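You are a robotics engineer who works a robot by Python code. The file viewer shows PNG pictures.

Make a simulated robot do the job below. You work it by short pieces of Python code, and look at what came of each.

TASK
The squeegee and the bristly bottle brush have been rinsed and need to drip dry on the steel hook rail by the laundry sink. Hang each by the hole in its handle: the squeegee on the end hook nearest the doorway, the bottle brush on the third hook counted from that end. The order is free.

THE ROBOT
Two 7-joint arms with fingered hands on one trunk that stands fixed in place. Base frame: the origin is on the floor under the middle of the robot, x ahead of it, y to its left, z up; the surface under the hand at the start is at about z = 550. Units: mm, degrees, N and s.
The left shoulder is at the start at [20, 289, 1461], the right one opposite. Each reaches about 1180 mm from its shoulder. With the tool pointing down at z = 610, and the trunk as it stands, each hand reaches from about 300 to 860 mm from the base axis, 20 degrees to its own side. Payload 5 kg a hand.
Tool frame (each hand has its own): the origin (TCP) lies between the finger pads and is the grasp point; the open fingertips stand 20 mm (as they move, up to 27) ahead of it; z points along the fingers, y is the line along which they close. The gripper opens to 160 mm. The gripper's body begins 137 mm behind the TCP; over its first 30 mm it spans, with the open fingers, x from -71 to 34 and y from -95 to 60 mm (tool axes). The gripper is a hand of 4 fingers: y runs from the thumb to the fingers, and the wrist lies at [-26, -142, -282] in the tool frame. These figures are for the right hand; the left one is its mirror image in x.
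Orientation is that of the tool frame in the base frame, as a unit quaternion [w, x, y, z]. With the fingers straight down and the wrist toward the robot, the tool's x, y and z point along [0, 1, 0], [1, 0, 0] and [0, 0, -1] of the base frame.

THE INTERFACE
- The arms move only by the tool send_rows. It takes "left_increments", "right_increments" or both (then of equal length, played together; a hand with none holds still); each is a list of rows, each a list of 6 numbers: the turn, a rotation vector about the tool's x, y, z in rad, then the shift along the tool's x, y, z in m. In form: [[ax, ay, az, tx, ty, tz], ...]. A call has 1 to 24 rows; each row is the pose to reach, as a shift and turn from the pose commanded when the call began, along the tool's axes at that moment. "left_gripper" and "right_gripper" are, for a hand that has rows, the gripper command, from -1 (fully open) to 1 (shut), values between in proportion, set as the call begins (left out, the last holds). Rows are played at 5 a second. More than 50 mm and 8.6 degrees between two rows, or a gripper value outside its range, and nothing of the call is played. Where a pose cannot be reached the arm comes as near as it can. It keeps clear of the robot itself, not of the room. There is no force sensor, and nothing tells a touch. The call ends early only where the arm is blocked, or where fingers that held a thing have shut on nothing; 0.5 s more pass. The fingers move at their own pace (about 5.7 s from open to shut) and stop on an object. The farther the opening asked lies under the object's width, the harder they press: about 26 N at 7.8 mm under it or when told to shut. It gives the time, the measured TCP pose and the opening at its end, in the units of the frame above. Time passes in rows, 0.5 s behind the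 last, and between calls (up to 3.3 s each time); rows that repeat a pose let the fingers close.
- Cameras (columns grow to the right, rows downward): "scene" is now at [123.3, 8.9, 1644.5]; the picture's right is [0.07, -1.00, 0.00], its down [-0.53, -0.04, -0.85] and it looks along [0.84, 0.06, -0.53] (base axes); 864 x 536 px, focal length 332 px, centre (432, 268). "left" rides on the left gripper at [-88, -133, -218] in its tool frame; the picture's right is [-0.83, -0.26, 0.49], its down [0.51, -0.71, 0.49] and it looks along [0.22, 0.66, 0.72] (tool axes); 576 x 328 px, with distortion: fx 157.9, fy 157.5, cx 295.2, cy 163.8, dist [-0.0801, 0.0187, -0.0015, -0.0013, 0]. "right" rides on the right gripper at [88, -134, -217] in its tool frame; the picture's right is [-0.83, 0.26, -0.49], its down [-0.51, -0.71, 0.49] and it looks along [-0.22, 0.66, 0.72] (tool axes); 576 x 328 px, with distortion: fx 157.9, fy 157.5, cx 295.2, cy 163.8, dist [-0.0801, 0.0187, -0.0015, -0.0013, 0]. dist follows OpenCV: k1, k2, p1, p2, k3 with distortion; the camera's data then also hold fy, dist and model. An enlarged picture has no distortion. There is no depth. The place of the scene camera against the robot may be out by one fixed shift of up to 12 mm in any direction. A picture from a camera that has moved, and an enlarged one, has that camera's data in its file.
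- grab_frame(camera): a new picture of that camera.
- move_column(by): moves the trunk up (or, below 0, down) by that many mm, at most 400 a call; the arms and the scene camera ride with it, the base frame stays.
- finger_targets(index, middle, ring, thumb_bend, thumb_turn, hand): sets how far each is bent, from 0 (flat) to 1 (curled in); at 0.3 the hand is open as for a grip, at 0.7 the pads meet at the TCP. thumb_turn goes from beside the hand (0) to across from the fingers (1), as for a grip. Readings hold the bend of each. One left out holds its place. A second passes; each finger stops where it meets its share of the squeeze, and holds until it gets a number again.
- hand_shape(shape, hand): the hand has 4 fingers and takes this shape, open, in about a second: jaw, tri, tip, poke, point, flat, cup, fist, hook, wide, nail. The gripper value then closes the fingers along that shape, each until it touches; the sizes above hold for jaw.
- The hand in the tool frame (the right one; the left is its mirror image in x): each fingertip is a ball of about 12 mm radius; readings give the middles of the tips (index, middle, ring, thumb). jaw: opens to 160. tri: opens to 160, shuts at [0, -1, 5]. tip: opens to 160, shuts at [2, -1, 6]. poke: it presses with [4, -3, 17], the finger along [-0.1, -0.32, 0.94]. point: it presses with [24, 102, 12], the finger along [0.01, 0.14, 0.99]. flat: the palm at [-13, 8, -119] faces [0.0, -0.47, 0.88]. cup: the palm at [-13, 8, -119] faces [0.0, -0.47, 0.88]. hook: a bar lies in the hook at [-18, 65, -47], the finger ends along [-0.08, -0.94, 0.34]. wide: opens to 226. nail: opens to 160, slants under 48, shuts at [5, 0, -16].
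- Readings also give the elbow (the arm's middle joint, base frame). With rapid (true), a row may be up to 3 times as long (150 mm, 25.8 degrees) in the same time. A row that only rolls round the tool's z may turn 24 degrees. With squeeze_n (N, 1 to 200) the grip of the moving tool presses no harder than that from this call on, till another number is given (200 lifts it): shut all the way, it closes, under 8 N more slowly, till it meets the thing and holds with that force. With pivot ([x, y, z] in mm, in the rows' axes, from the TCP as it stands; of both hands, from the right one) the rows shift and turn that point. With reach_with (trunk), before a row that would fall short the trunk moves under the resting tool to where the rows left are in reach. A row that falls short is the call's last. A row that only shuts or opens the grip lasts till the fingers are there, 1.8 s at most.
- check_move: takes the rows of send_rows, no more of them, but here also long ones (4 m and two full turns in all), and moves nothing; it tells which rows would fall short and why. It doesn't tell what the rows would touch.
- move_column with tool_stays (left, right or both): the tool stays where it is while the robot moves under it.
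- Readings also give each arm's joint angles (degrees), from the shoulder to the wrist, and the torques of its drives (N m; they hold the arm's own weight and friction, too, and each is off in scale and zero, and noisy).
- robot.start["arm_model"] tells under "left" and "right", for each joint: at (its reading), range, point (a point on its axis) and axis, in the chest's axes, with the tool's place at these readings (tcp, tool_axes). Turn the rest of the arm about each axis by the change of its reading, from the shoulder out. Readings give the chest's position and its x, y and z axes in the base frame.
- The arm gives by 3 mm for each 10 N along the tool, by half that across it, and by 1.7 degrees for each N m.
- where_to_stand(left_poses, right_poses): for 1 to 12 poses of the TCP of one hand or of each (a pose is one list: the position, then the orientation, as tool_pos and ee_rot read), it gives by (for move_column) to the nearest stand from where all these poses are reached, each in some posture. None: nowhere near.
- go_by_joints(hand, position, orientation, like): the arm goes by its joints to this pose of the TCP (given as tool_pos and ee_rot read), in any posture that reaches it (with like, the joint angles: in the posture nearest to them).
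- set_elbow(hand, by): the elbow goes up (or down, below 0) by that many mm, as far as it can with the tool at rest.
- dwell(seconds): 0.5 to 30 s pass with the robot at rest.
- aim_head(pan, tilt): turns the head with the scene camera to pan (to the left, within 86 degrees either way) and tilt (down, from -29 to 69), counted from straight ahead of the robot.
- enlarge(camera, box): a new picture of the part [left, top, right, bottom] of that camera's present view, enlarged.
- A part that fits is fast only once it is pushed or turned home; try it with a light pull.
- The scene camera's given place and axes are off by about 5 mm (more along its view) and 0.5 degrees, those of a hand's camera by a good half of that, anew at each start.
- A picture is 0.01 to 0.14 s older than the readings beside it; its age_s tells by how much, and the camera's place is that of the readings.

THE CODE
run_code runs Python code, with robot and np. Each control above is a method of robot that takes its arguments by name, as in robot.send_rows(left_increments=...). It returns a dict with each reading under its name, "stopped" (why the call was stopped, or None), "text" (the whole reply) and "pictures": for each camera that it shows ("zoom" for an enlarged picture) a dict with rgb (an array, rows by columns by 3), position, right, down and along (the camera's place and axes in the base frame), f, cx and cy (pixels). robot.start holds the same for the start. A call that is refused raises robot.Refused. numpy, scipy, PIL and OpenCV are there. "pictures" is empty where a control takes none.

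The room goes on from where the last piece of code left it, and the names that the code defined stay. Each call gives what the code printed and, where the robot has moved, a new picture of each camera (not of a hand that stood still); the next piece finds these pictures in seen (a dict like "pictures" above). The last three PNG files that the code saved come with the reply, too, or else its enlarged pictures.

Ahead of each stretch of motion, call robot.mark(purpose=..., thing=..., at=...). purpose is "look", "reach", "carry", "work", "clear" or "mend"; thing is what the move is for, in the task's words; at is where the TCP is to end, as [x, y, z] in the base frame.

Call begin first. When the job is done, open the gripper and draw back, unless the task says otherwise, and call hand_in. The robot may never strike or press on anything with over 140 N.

Request:
begin()

```text
The code runs in /workdir/runs/start0.
time_s: 0.0
left_tool_pos: [540.1, 265.8, 1497.3]
left_ee_rot: [0.001, 0.707, 0.707, 0.0]
left_gripper_width: 159.6
left_shape: jaw
left_bend: [0.3, 0.3, 0.3, 0.3, 0.97]
left_fingertips: [[-10.7, 90.8, 5.3], [19.2, 91.9, 5.4], [48.6, 92.7, 0.2], [0.5, -93.3, 2.7]]
left_joint angles: [160.8, 51.2, 54.0, 120.6, 103.6, 72.6, -119.2]
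left_joint torques: [25.32, -13.68, 16.98, -16.45, -3.04, -2.03, 0.49]
left_elbow: [138.8, 620.7, 1740.2]
right_tool_pos: [780.9, -281.7, 1552.1]
right_ee_rot: [-0.001, 0.707, 0.707, -0.001]
right_gripper_width: 159.7
right_shape: jaw
right_bend: [0.3, 0.3, 0.3, 0.3, 0.97]
right_fingertips: [[10.9, 91.0, 4.4], [-18.3, 91.4, 6.3], [-48.1, 92.9, -0.3], [-0.2, -92.8, 3.7]]
right_joint angles: [158.9, 3.5, 1.8, 77.2, -4.8, -44.4, 1.4]
right_joint torques: [43.04, -3.76, 1.87, -24.9, 0.19, 3.74, 0.09]
right_elbow: [213.5, -313.2, 1863.3]
trunk travel left (down, up): [-462.0, 228.0]
chest position: [10.0, 1.5, 1459.8]
chest axes: [[1.0, 0.0002, -0.0065], [-0.0002, 1.0, -0.001], [0.0065, 0.001, 1.0]]
head pan, tilt: [4.0, 31.9]
at 0 s; pictures: scene, right, left
```

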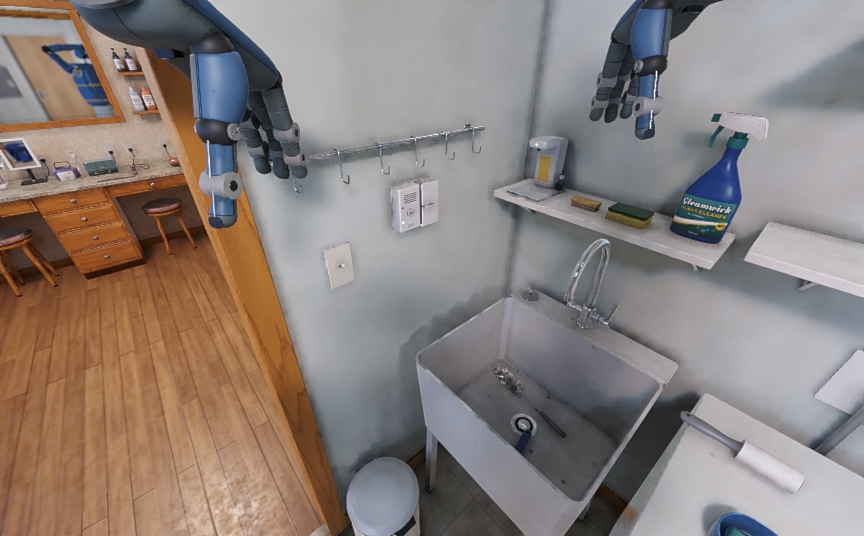

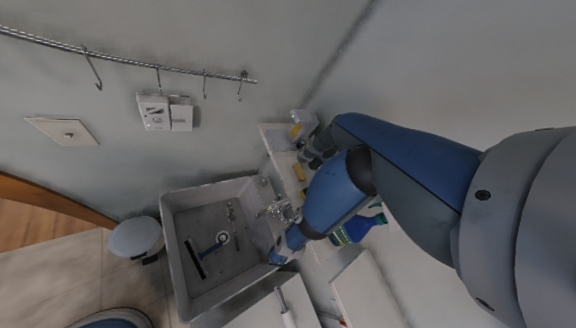

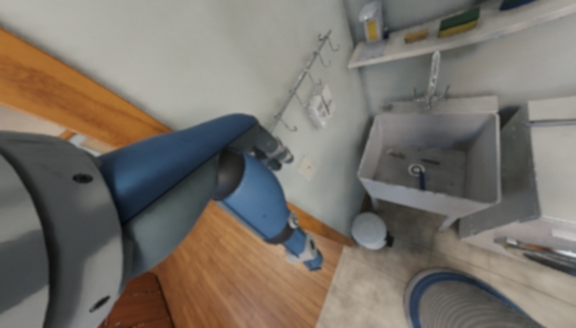

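```python
import json
print(robot.start.keys())
for k,v in robot.start.items():
    if k not in ('pictures','text'): print(k, v)
for c,p in robot.start['pictures'].items():
    print(c, {k:v for k,v in p.items() if k!='rgb'})
r=robot.enlarge(camera='scene', box=[460,330,604,474])
z1=r['pictures']['zoom']; print({k:v for k,v in z1.items() if k!='rgb'}, z1['rgb'].shape)
r=robot.enlarge(camera='scene', box=[270,100,500,220])
z2=r['pictures']['zoom']
r=robot.enlarge(camera='right', box=[170,190,270,290])
z3=r['pictures']['zoom']
```

```text
dict_keys(['stopped', 'text', 'time_s', 'left_tool_pos', 'left_ee_rot', 'left_gripper_width', 'left_shape', 'left_bend', 'left_fingertips', 'left_joint angles', 'left_joint torques', 'left_elbow', 'right_tool_pos', 'right_ee_rot', 'right_gripper_width', 'right_shape', 'right_bend', 'right_fingertips', 'right_joint angles', 'right_joint torques', 'right_elbow', 'trunk travel left (down, up)', 'chest position', 'chest axes', 'head pan, tilt', 'pictures', 'arm_model'])
stopped None
time_s 0.0
left_tool_pos [540.1, 265.8, 1497.3]
left_ee_rot [0.001, 0.707, 0.707, 0.0]
left_gripper_width 159.6
left_shape jaw
left_bend [0.3, 0.3, 0.3, 0.3, 0.97]
left_fingertips [[-10.7, 90.8, 5.3], [19.2, 91.9, 5.4], [48.6, 92.7, 0.2], [0.5, -93.3, 2.7]]
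left_joint angles [160.8, 51.2, 54.0, 120.6, 103.6, 72.6, -119.2]
left_joint torques [25.32, -13.68, 16.98, -16.45, -3.04, -2.03, 0.49]
left_elbow [138.8, 620.7, 1740.2]
right_tool_pos [780.9, -281.7, 1552.1]
right_ee_rot [-0.001, 0.707, 0.707, -0.001]
right_gripper_width 159.7
right_shape jaw
right_bend [0.3, 0.3, 0.3, 0.3, 0.97]
right_fingertips [[10.9, 91.0, 4.4], [-18.3, 91.4, 6.3], [-48.1, 92.9, -0.3], [-0.2, -92.8, 3.7]]
right_joint angles [158.9, 3.5, 1.8, 77.2, -4.8, -44.4, 1.4]
right_joint torques [43.04, -3.76, 1.87, -24.9, 0.19, 3.74, 0.09]
right_elbow [213.5, -313.2, 1863.3]
trunk travel left (down, up) [-462.0, 228.0]
chest position [10.0, 1.5, 1459.8]
chest axes [[1.0, 0.0002, -0.0065], [-0.0002, 1.0, -0.001], [0.0065, 0.001, 1.0]]
head pan, tilt [4.0, 31.9]
arm_model {'left': {'at': [160.76, 51.19, 54.02, 120.6, 103.59, 72.65, -119.17], 'range': [[-66.0, 170.0], [-23.0, 147.0], [-147.0, 147.0], [2.0, 144.0], [-164.0, 164.0], [-115.0, 115.0], [-172.0, 172.0]], 'point': [[10.6, 206.7, 1.2], [10.6, 287.5, 1.3], [37.7, 392.0, 81.0], [127.5, 618.1, 281.0], [219.7, 522.3, 312.1], [374.4, 288.4, 325.3], [408.0, 288.5, 281.8]], 'axis': [[0.0, -1.0, -0.001], [-0.9462, -0.0003, 0.3234], [-0.2027, -0.7786, -0.5939], [0.6177, 0.3689, -0.6945], [-0.5508, 0.8333, -0.0473], [0.6907, 0.4869, 0.5346], [-0.6114, -0.0014, 0.7913]], 'slides': [False, False, False, False, False, False, False], 'tcp': [520.2, 262.5, 45.1], 'tool_axes': [[-0.0005, 1.0, 0.0014], [0.9999, 0.0005, 0.0121], [0.0121, 0.0014, -0.9999]]}, 'right': {'at': [158.85, 3.5, 1.82, 77.25, -4.8, -44.4, 1.4], 'range': [[-66.0, 170.0], [-23.0, 147.0], [-147.0, 147.0], [2.0, 144.0], [-164.0, 164.0], [-115.0, 115.0], [-172.0, 172.0]], 'point': [[10.6, -209.8, 0.8], [10.6, -290.6, 0.7], [58.1, -298.9, 125.9], [201.3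, -317.2, 405.8], [336.9, -317.2, 421.8], [614.9, -312.2, 383.0], [648.5, -312.2, 339.5]], 'axis': [[0.0, -1.0, -0.001], [0.935, 0.0004, -0.3547], [0.3541, -0.062, 0.9332], [-0.0081, 0.9976, 0.0693], [0.9903, 0.0177, -0.138], [0.0197, -0.9997, 0.0136], [0.6112, 0.0013, -0.7915]], 'slides': [False, False, False, False, False, False, False], 'tcp': [760.6, -285.4, 102.8], 'tool_axes': [[-0.0003, 1.0, 0.0014], [0.9999, 0.0003, 0.0118], [0.0118, 0.0014, -0.9999]]}}
scene {'position': array([ 123.3,    8.9, 1644.5]), 'right': array([ 6.930e-02, -9.976e-01,  6.000e-04]), 'down': array([-0.5319, -0.0375, -0.846 ]), 'along': array([ 0.844 ,  0.0583, -0.5332]), 'f': 332.2, 'cx': 432.0, 'cy': 268.0, 'age_s': 0.022}
right {'position': array([ 646.3, -194.3, 1770.7]), 'right': array([ 0.26  , -0.8339,  0.4869]), 'down': array([-0.7092, -0.5071, -0.4897]), 'along': array([ 0.6553, -0.218 , -0.7233]), 'f': 157.9, 'cx': 295.2, 'cy': 163.8, 'fy': 157.5, 'dist': array([-0.0801,  0.0187, -0.0015, -0.0013,  0.    ]), 'model': 'radial', 'age_s': 0.023}
left {'position': array([ 407.4,  178.7, 1713.1]), 'right': array([-0.2586, -0.8349, -0.486 ]), 'down': array([-0.7095,  0.5055, -0.4909]), 'along': array([ 0.6555,  0.2179, -0.7231]), 'f': 157.9, 'cx': 295.2, 'cy': 163.8, 'fy': 157.5, 'dist': array([-0.0801,  0.0187, -0.0015, -0.0013,  0.    ]), 'model': 'radial', 'age_s': 0.042}
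{'position': array([ 123.3,    8.9, 1644.5]), 'right': array([ 6.930e-02, -9.976e-01,  6.000e-04]), 'down': array([-0.5319, -0.0375, -0.846 ]), 'along': array([ 0.844 ,  0.0583, -0.5332]), 'f': 1236.7, 'cx': 59.8, 'cy': -230.8, 'age_s': 0.022} (536, 864, 3)
at 0 s; pictures: 002_zoom.png, 003_zoom.png, 004_zoom.png
```

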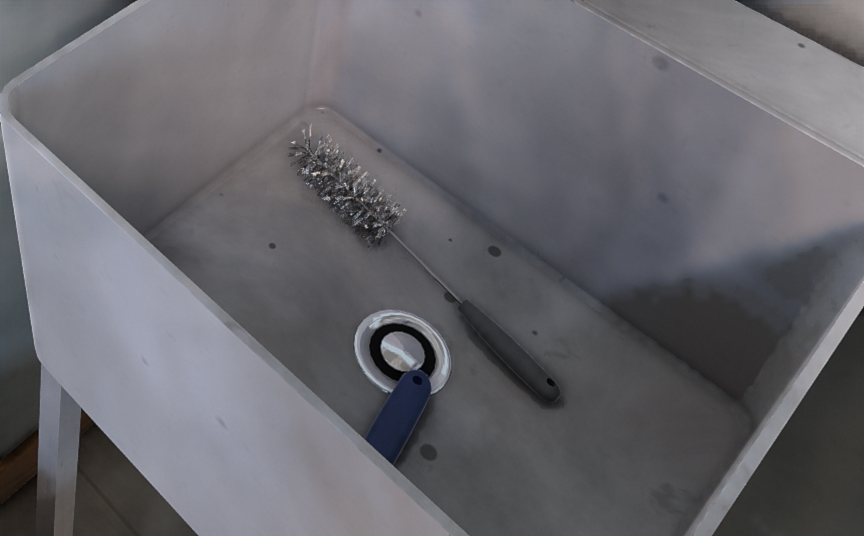

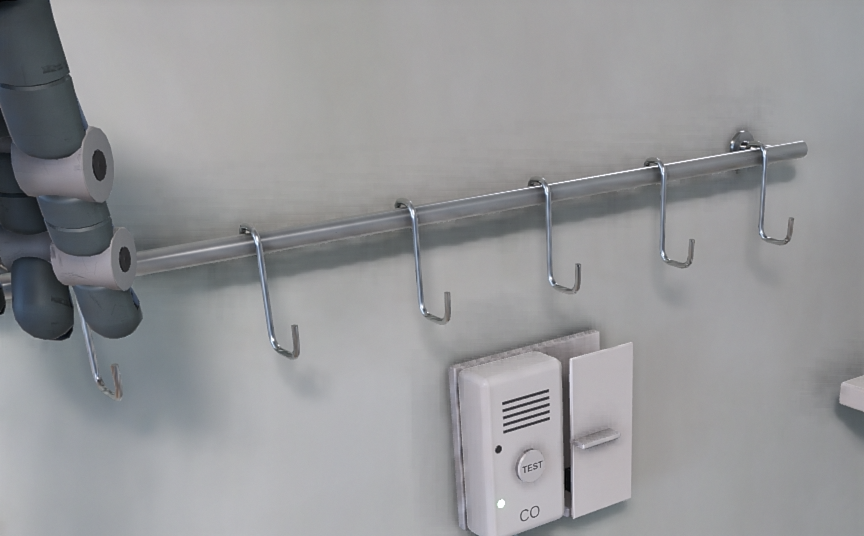

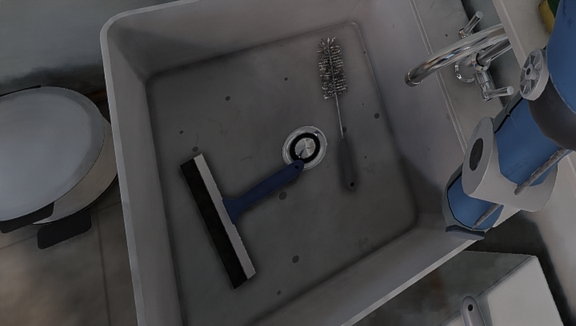

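```python
from PIL import Image
import cv2
def Z(cam,box):
    r=robot.enlarge(camera=cam, box=box); return r['pictures']['zoom']
def save(p,name,scale=1):
    im=Image.fromarray(p['rgb'] if isinstance(p,dict) else p)
    if scale!=1: im=im.resize((int(im.width*scale),int(im.height*scale)),Image.LANCZOS)
    im.save(name)
z4=Z('left',[250,20,380,160]); save(z4,'a.png',2)
z5=Z('right',[0,0,280,160]); save(z5,'b.png',2)
z6=Z('scene',[240,130,384,219]); save(z6,'c.png',1.5)
for z in (z3,z4,z5,z6): print({k:v for k,v in z.items() if k!='rgb'}, z['rgb'].shape)
```

```text
{'position': array([ 646.3, -194.3, 1770.7]), 'right': array([ 0.26  , -0.8339,  0.4869]), 'down': array([-0.7092, -0.5071, -0.4897]), 'along': array([ 0.6553, -0.218 , -0.7233]), 'f': 463.5, 'cx': 523.9, 'cy': -77.7, 'age_s': 0.023} (326, 576, 3)
{'position': array([ 407.4,  178.7, 1713.1]), 'right': array([-0.2586, -0.8349, -0.486 ]), 'down': array([-0.7095,  0.5055, -0.4909]), 'along': array([ 0.6555,  0.2179, -0.7231]), 'f': 341.4, 'cx': 240.6, 'cy': 334.6, 'age_s': 0.042} (326, 576, 3)
{'position': array([ 646.3, -194.3, 1770.7]), 'right': array([ 0.26  , -0.8339,  0.4869]), 'down': array([-0.7092, -0.5071, -0.4897]), 'along': array([ 0.6553, -0.218 , -0.7233]), 'f': 295.4, 'cx': 587.1, 'cy': 332.0, 'age_s': 0.023} (326, 576, 3)
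{'position': array([ 123.3,    8.9, 1644.5]), 'right': array([ 6.930e-02, -9.976e-01,  6.000e-04]), 'down': array([-0.5319, -0.0375, -0.846 ]), 'along': array([ 0.844 ,  0.0583, -0.5332]), 'f': 1993.4, 'cx': 1152.0, 'cy': 829.0, 'age_s': 0.022} (536, 864, 3)
at 0 s; pictures: a.png, b.png, c.png
```

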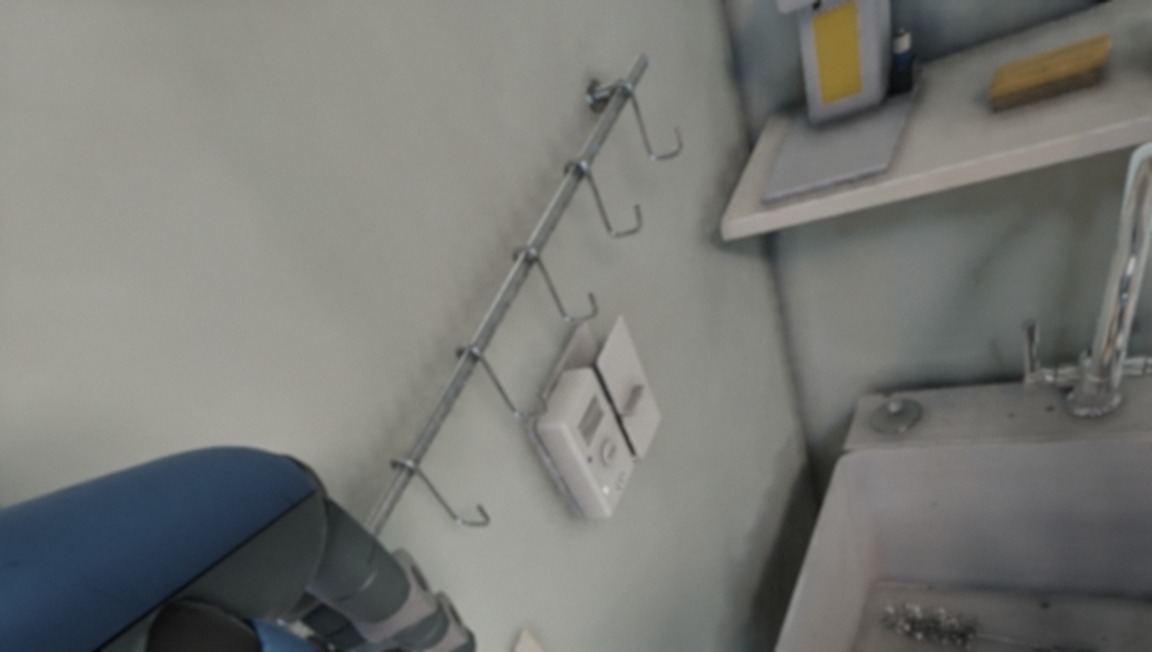

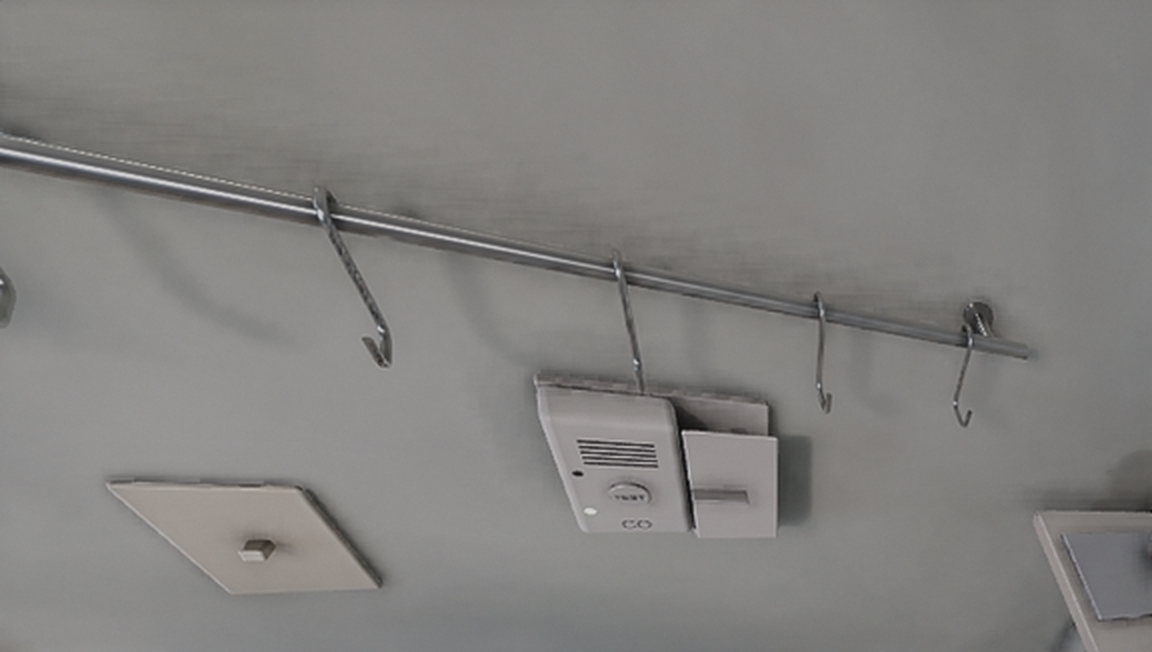

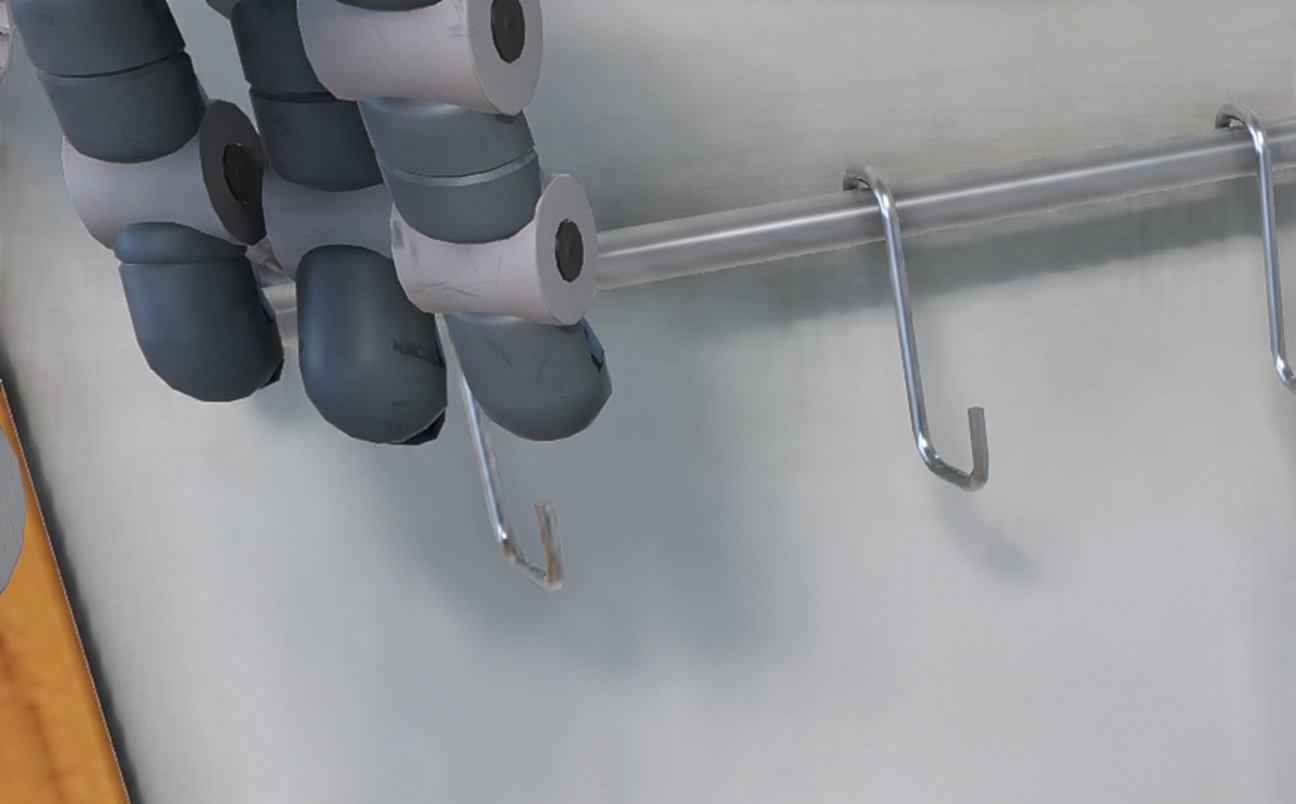

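```python
np.set_printoptions(precision=1,suppress=True,linewidth=160)
def ray(p,u,v):
    if 'dist' in p:
        K=np.array([[p['f'],0,p['cx']],[0,p['fy'],p['cy']],[0,0,1]])
        x,y=cv2.undistortPoints(np.array([[[u,v]]],float),K,np.array(p['dist']))[0,0]
    else:
        x=(u-p['cx'])/p['f']; y=(v-p['cy'])/p['f']
    d=np.array(p['along'])+x*np.array(p['right'])+y*np.array(p['down'])
    return np.array(p['position'],float), d/np.linalg.norm(d)
def proj(p,X):
    X=np.atleast_2d(np.array(X,float))-p['position']
    c=np.stack([X@p['right'],X@p['down'],X@p['along']],1)
    if 'dist' in p:
        K=np.array([[p['f'],0,p['cx']],[0,p['fy'],p['cy']],[0,0,1]])
        return cv2.projectPoints(c,np.zeros(3),np.zeros(3),K,np.array(p['dist']))[0][:,0].squeeze()
    return np.stack([p['cx']+p['f']*c[:,0]/c[:,2],p['cy']+p['f']*c[:,1]/c[:,2]],1).squeeze()
def tri(*obs):
    A=np.zeros((3,3));b=np.zeros(3);R=[]
    for p,u,v in obs:
        o,d=ray(p,u,v);M=np.eye(3)-np.outer(d,d);A+=M;b+=M@o;R.append((o,M))
    X=np.linalg.solve(A,b)
    return X,np.array([np.linalg.norm(M@(X-o)) for o,M in R])
def onz(p,u,v,z):
    o,d=ray(p,u,v); return o+d*(z-o[2])/d[2]
def onplane(p,u,v,P,n):
    o,d=ray(p,u,v); return o+d*((np.array(P)-o)@n)/(d@n)
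# tips of hooks 2..6
print('tip2',tri((z2,295,325),(z4,480/2,506/2)))
print('tip3',tri((z2,447,292),(z5,366/2,340/2)))
print('tip4',tri((z2,578,263),(z4,591/2,293/2)))
print('tip5',tri((z2,692,239),(z4,638/2,205/2),(z5,828/2,395/2)))
print('tip6',tri((z2,792,218),(z4,678/2,129/2),(z5,970/2,411/2)))
print('railend',tri((z2,806,148),(z4,645/2,58/2),(z5,1028/2,352/2)))
print('top3',tri((z2,405,201),(z4,470/2,349/2),(z5,320/2,190/2)))
print('test',tri((z2,532,467),(z4,610/2,453/2),(z5,630/2,497/2)))
print('drain',tri((z1,402,351),(z3,305,147)))
print('sq hole',tri((z1,417,380),(z3,299,166)))
print('br hole',tri((z1,551,382),(z3,352,184)))
print('br neck',tri((z1,462,304),(z3,343,139)))
S=robot.start['pictures']
za=Z('left',[370,120,490,200]); save(za,'a.png',2)
zb=Z('right',[182,205,246,285]); save(zb,'b.png',2)
zc=Z('scene',[480,385,600,460]); save(zc,'c.png',1.5)
```

```text
tip2 (array([ 771.2,  221.7, 1446.9]), array([0.5, 0.5]))
tip3 (array([ 845.6,  153.1, 1446. ]), array([0.3, 0.3]))
tip4 (array([ 907.9,   81.9, 1448.3]), array([0.5, 0.5]))
tip5 (array([ 984.3,   11.2, 1446.5]), array([1.7, 2.5, 2. ]))
tip6 (array([1056.6,  -58.9, 1445.5]), array([1.5, 3. , 2.7]))
railend (array([1116.4,  -69.8, 1483.1]), array([2.1, 2.5, 2.3]))
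top3 (array([ 871.9,  178.3, 1490.3]), array([0.9, 4.3, 3.8]))
test (array([ 922.9,  117.3, 1305.4]), array([0.2, 1. , 0.8]))
drain (array([ 838.4, -265.6,  558.3]), array([0.1, 0.1]))
sq hole (array([ 800.5, -272. ,  573.1]), array([1.1, 1.1]))
br hole (array([ 807. , -392.1,  573.7]), array([0., 0.]))
br neck (array([ 879.3, -328.3,  576.1]), array([1.7, 1.7]))
at 0 s; pictures: a.png, b.png, c.png
```

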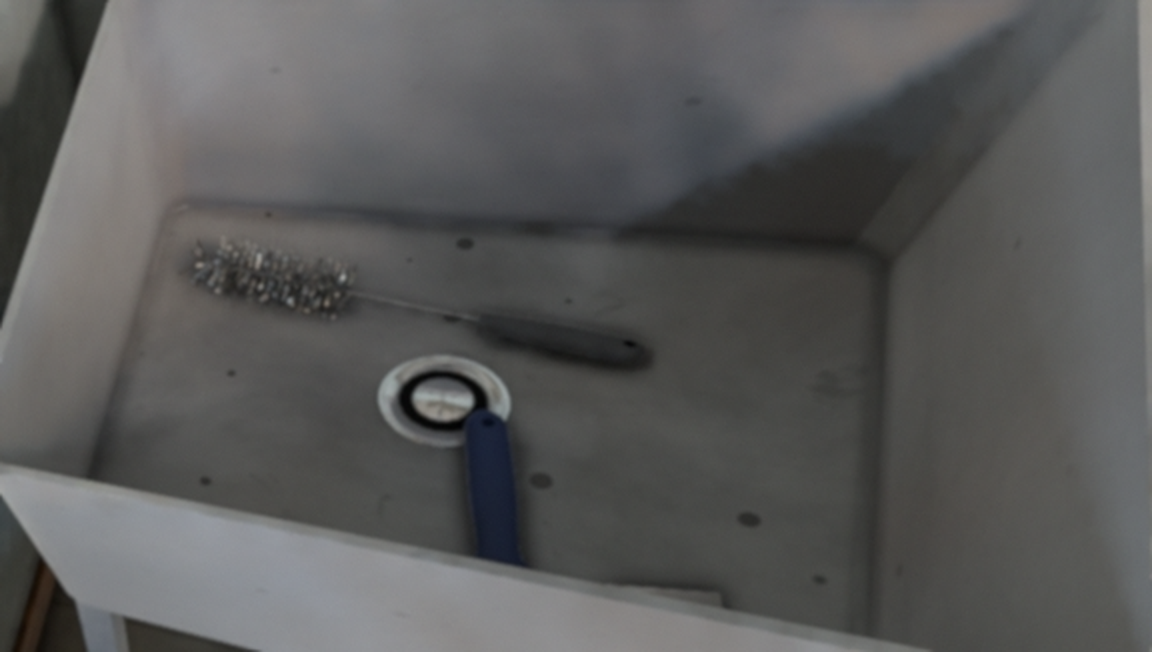

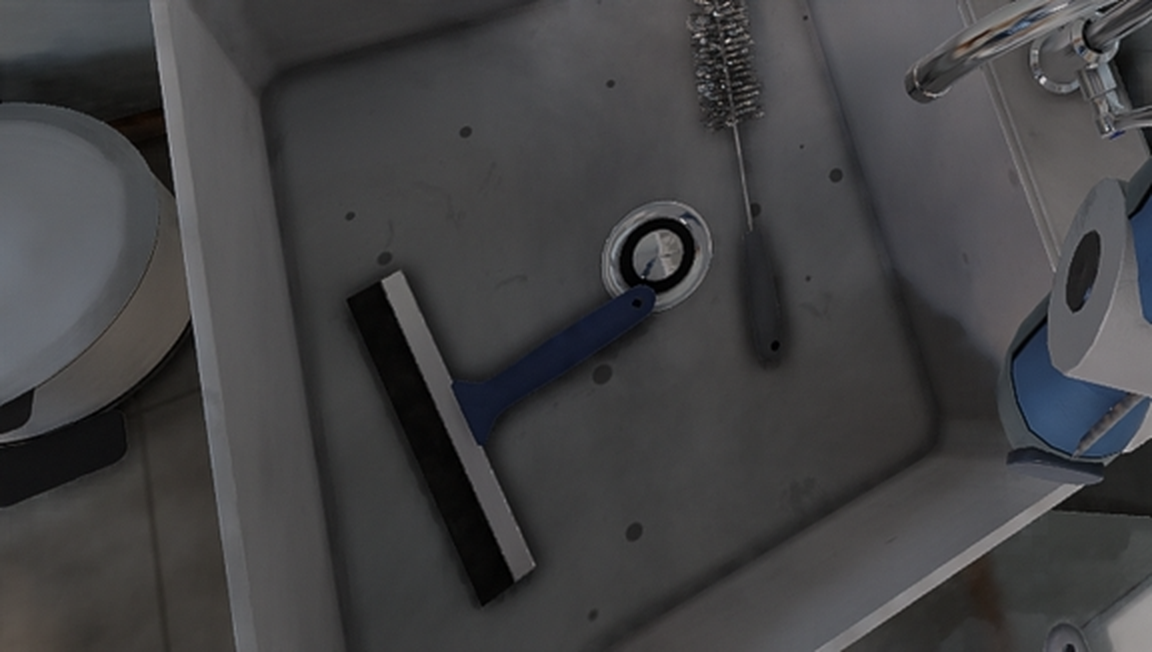

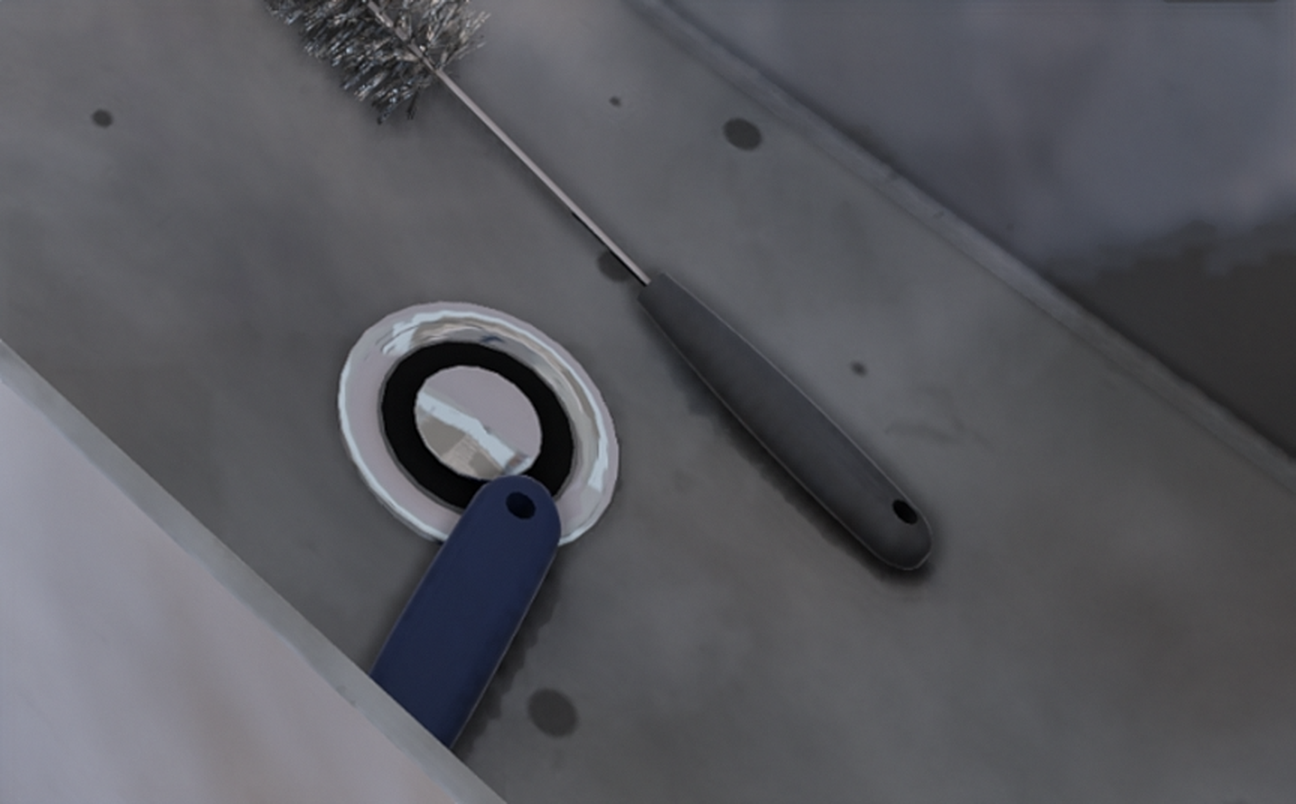

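```python
def crop(p,box,scale,name=None,gain=1.0):
    im=Image.fromarray(np.clip(p['rgb'].astype(float)*gain,0,255).astype(np.uint8)).crop(box)
    im=im.resize((im.width*scale,im.height*scale),Image.BICUBIC)
    q={k:v for k,v in p.items() if k!='rgb'}
    q['f']=p['f']*scale; q['cx']=(p['cx']-box[0])*scale; q['cy']=(p['cy']-box[1])*scale
    q['rgb']=np.array(im)
    if name: im.save(name)
    return q
def ZAT(cam,X,w=None,p=None):
    p=p or robot.grab_frame(camera=cam)['pictures'][cam]
    u,v=proj(p,X)
    W,H=(864,536) if cam=='scene' else (576,328)
    w=w or W/6; h=w*H/W
    l=min(max(u-w/2,0),W-w); t=min(max(v-h/2,0),H-h)
    return Z(cam,[int(round(l)),int(round(t)),int(round(l+w)),int(round(t+h))])
def cropat(p,X,w,h,scale,name=None,gain=1.0):
    u,v=proj(p,X); l=int(u-w/2);t=int(v-h/2)
    return crop(p,(l,t,l+w,t+h),scale,name,gain)
h3s=ZAT('scene',[855,163,1460]); c1=cropat(h3s,[855,163,1460],200,240,4,'a.png')
h3r=ZAT('right',[855,163,1460]); c2=cropat(h3r,[855,163,1460],240,300,3,'b.png')
h6l=ZAT('left',[781,231,1460]); c3=cropat(h6l,[781,231,1460],240,200,4,'c.png')
print(h3s['f'],h3r['f'],h6l['f'])
```

```text
1993.4 842.8 927.9
at 0 s; pictures: a.png, b.png, c.png
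```

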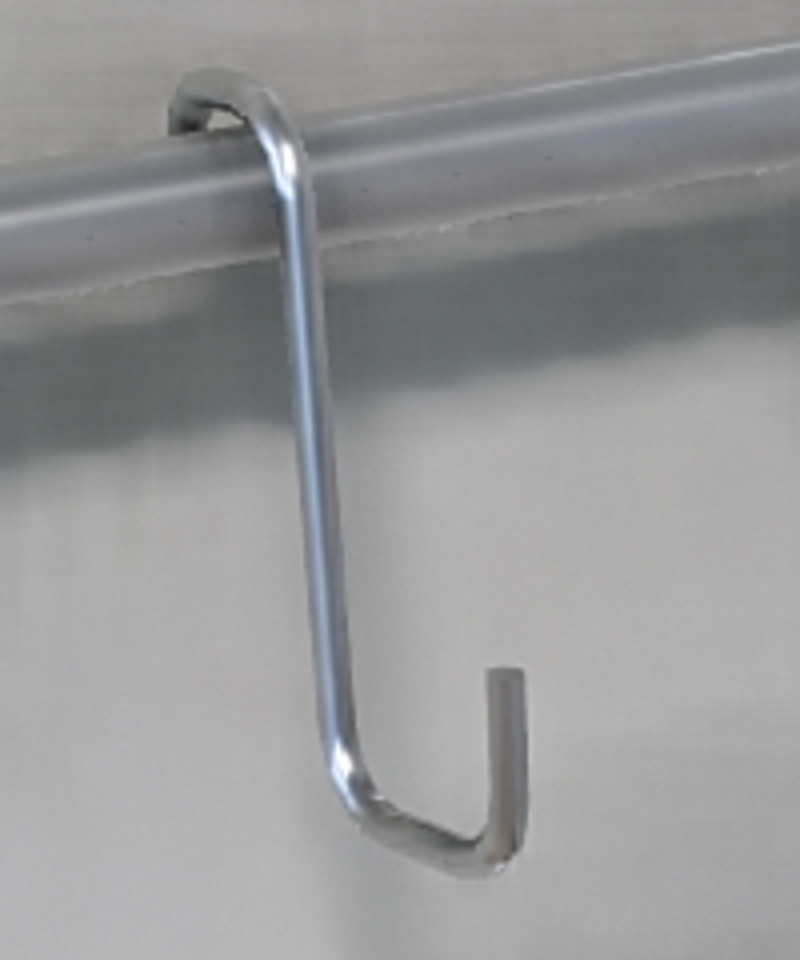

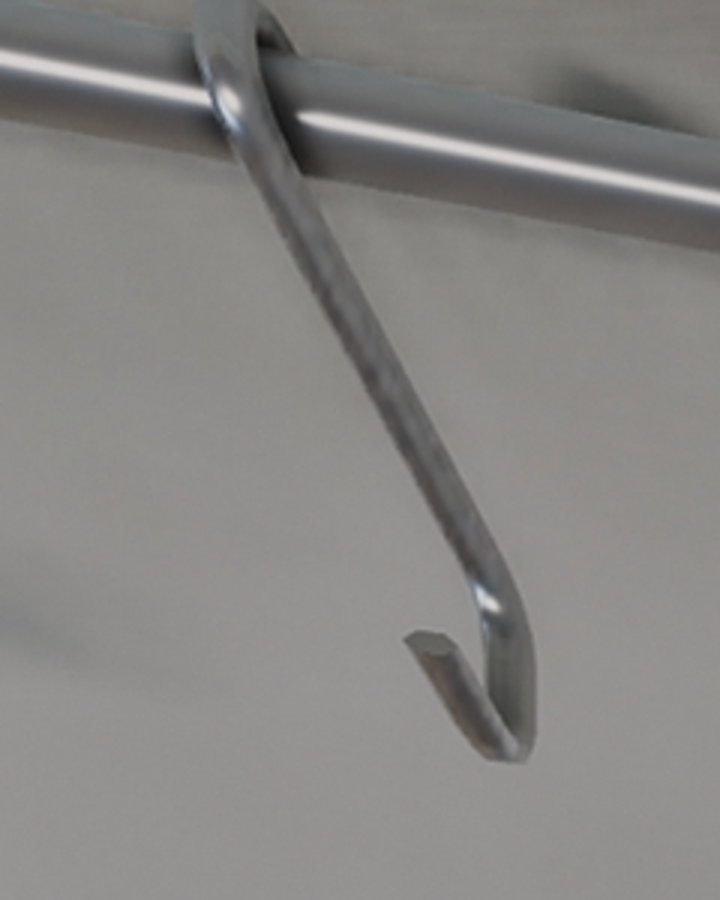

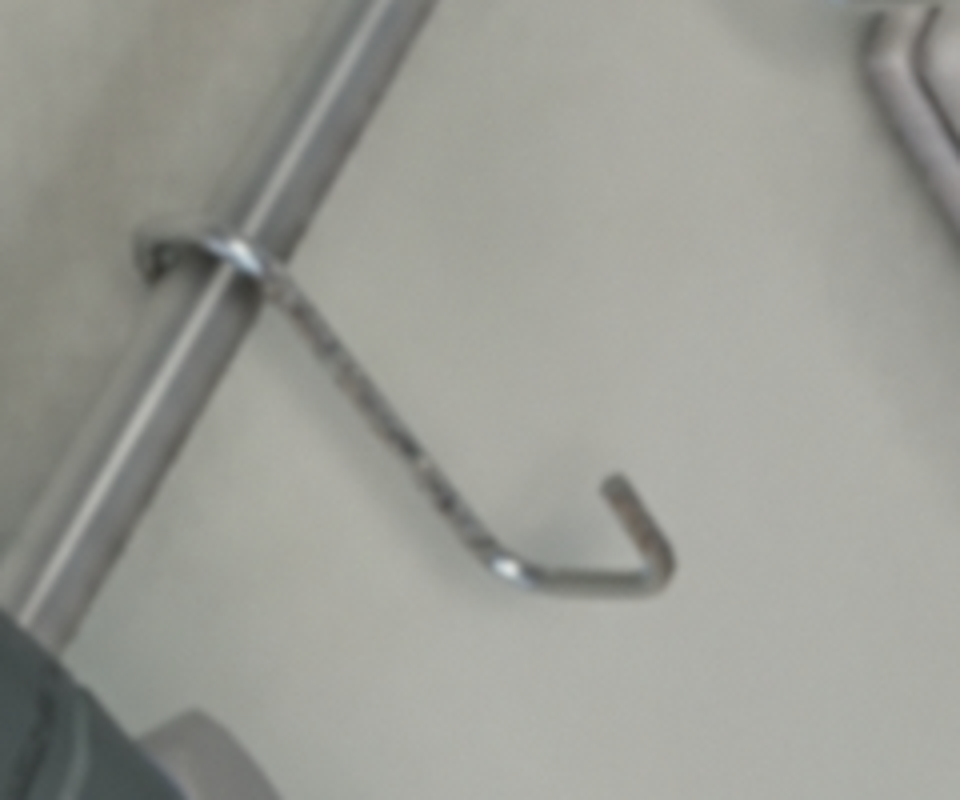

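```python
ang=np.radians(-44.6)
T=np.array([np.cos(ang),np.sin(ang),0]); N=np.array([T[1],-T[0],0]); UP=np.array([0,0,1.])
def W(X): X=np.array(X,float); return np.array([X@T,X@N,X[2]])
def B(t,n,z): return t*T+n*N+z*UP
print(T*1000,N*1000)
tip3,e=tri((c1,505,670),(c2,431,643)); print(tip3,e,W(tip3))
for nm,a,b in [('tipbend',(508,850),(510,745)),('shankbot',(340,760),(490,600)),('shanktop',(288,165),(230,105))]:
    X,e=tri((c1,*a),(c2,*b)); print(nm,W(X),e)
for uv in [(505,670),(509,830),(500,856),(470,862),(420,843),(365,815),(340,760),(290,170),(255,100),(210,85),(185,120)]:
    print(uv, W(onplane(c1,*uv,tip3,T))-W(tip3))
print('wire', 38/c1['f']*((tip3-c1['position'])@c1['along']))
tip2=tip3-100*T
for uv in [(614,484),(657,555),(655,580),(630,585),(545,581),(505,565),(480,540),(270,280)]:
    print(uv, W(onplane(c3,*uv,tip2,T))-W(tip2))
sc=S['scene']; rc=S['right']; lc=S['left']
print('rim FL',W(tri((z1,2,97),(z3,108,20),(za,-5/2,470/2))[0]))
print('rim FR',W(tri((sc,580,503),(rc,185,323),(lc,500,203))[0]), tri((sc,580,503),(rc,185,323))[1])
print('rim FR2',W(tri((sc,580,503),(rc,185,323))[0]))
print('floor BL',W(tri((z1,318,105),(za,180/2,205/2),(z3,357,22))[0]))
print('floor BR',W(tri((z1,750,415),(za,885/2,250/2),(zb,940/2,445/2))[0]))
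for nm,a,b,c in [('spot1',(742,133),(465,243),(836,175)),('spot2',(552,712),(541,481),(602,374)),('spot3',(102,118),(231,373),(611,84)),('spot4',(858,369),(568,301),(808,278)),('sqhole',(520,505),(488,422),(637,303)),('brhole',(905,511),(630,344),(775,346)),('neck',(648,284),(478,319),(751,231)),('brist',(440,72),(355,293),(735,127))]:
    X,e=tri((zc,a[0]/1.5,a[1]/1.5),(za,b[0]/2,b[1]/2),(zb,c[0]/2,c[1]/2)); print(nm,X,W(X),e)
print('floor FL',W(onz(zb,265/2,85/2,552)))
for nm,uv,z in [('bladeA',(347,299),555),('bladeB',(482,605),555),('chA',(401,270),565),('chB',(536,568),565),('neckA',(452,383),568),('neckB',(482,445),568),('end',(654,294),565)]:
    X=onz(zb,uv[0]/2,uv[1]/2,z); print(nm,X,W(X))
```

```text
[ 712.  -702.2    0. ] [-702.2 -712.     0. ]
[ 846.3  153.2 1445.8] [0.4 0.4] [ 495.1 -703.3 1445.8]
tipbend [ 496.  -706.8 1428.8] [0.9 0.9]
shankbot [ 494.6 -730.2 1431.5] [0.3 0.3]
shanktop [ 494.7 -733.1 1485.9] [1.3 1.3]
(505, 670) [ 0.   0.4 -0.2]
(509, 830) [  0.   -0.7 -15. ]
(500, 856) [  0.   -2.4 -17.8]
(470, 862) [  0.   -7.4 -19.5]
(420, 843) [  0.  -15.5 -19.5]
(365, 815) [  0.  -24.5 -18.8]
(340, 760) [  0.  -28.  -14.4]
(290, 170) [ -0.  -28.6  38.7]
(255, 100) [ -0.  -33.4  44. ]
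(210, 85) [  0.  -40.7  44.2]
(185, 120) [  0.  -45.5  40.4]
wire 3.45329977204449
(614, 484) [-0.  -0.  -1.7]
(657, 555) [  0.   -1.5 -14.9]
(655, 580) [ -0.   -4.8 -19.7]
(630, 585) [  0.   -9.4 -20.7]
(545, 581) [ -0.  -23.  -20.1]
(505, 565) [  0.  -27.6 -16.9]
(480, 540) [ -0.  -28.5 -12.1]
(270, 280) [  0.  -29.3  34.8]
rim FL [ 518.2 -659.2  869.9]
rim FR [ 521.5 -129.1  869.6] [0.2 0.2]
rim FR2 [ 524.2 -131.3  868. ]
floor BL [ 967.7 -639.3  559.1]
floor BR [ 955.1 -150.3  572. ]
spot1 [ 956.3 -378.7  555.5] [ 946.9 -401.8  555.5] [1.5 2.4 1.2]
spot2 [ 743.4 -273.3  554.6] [ 721.2 -327.3  554.6] [2.  2.9 1. ]
spot3 [ 947.5 -152.9  555. ] [ 782.  -556.4  555. ] [1.1 1.4 0.8]
spot4 [ 867.  -396.6  553.7] [ 895.8 -326.4  553.7] [1.9 3.  1.3]
sqhole [ 795.3 -269.1  578.9] [ 755.2 -366.8  578.9] [1.6 2.4 0.8]
brhole [ 805.8 -392.4  571. ] [ 849.3 -286.5  571. ] [2.3 3.5 1.4]
neck [ 879.3 -327.3  575. ] [ 855.9 -384.4  575. ] [1.7 2.5 1.3]
brist [ 948.5 -268.6  587.9] [ 863.9 -474.7  587.9] [2.6 3.7 2.1]
floor FL [ 542.3 -645.5  552. ]
bladeA [728.2 -72.4 555. ] [ 569.3 -459.8  555. ]
bladeB [ 588.3 -278.4  555. ] [ 614.4 -214.8  555. ]
chA [757.4 -94.4 565. ] [ 605.6 -464.6  565. ]
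chB [ 617.8 -300.   565. ] [ 650.5 -220.2  565. ]
neckA [ 702.6 -174.8  568. ] [ 623.  -368.8  568. ]
neckB [ 674.  -218.8  568. ] [ 633.5 -317.4  568. ]
end [ 808.5 -279.5  565. ] [ 771.9 -368.7  565. ]
at 0 s; pictures: none, as the robot has not moved
```

```python
za2=Z('scene',[490,170,770,344]); save(za2,'a.png',1.5)
zb2=Z('left',[340,0,576,134]); save(zb2,'b.png',2)
zc2=Z('scene',[210,150,450,300]); save(zc2,'c.png',1.5)
```

```text
at 0 s; pictures: a.png, b.png, c.png
```

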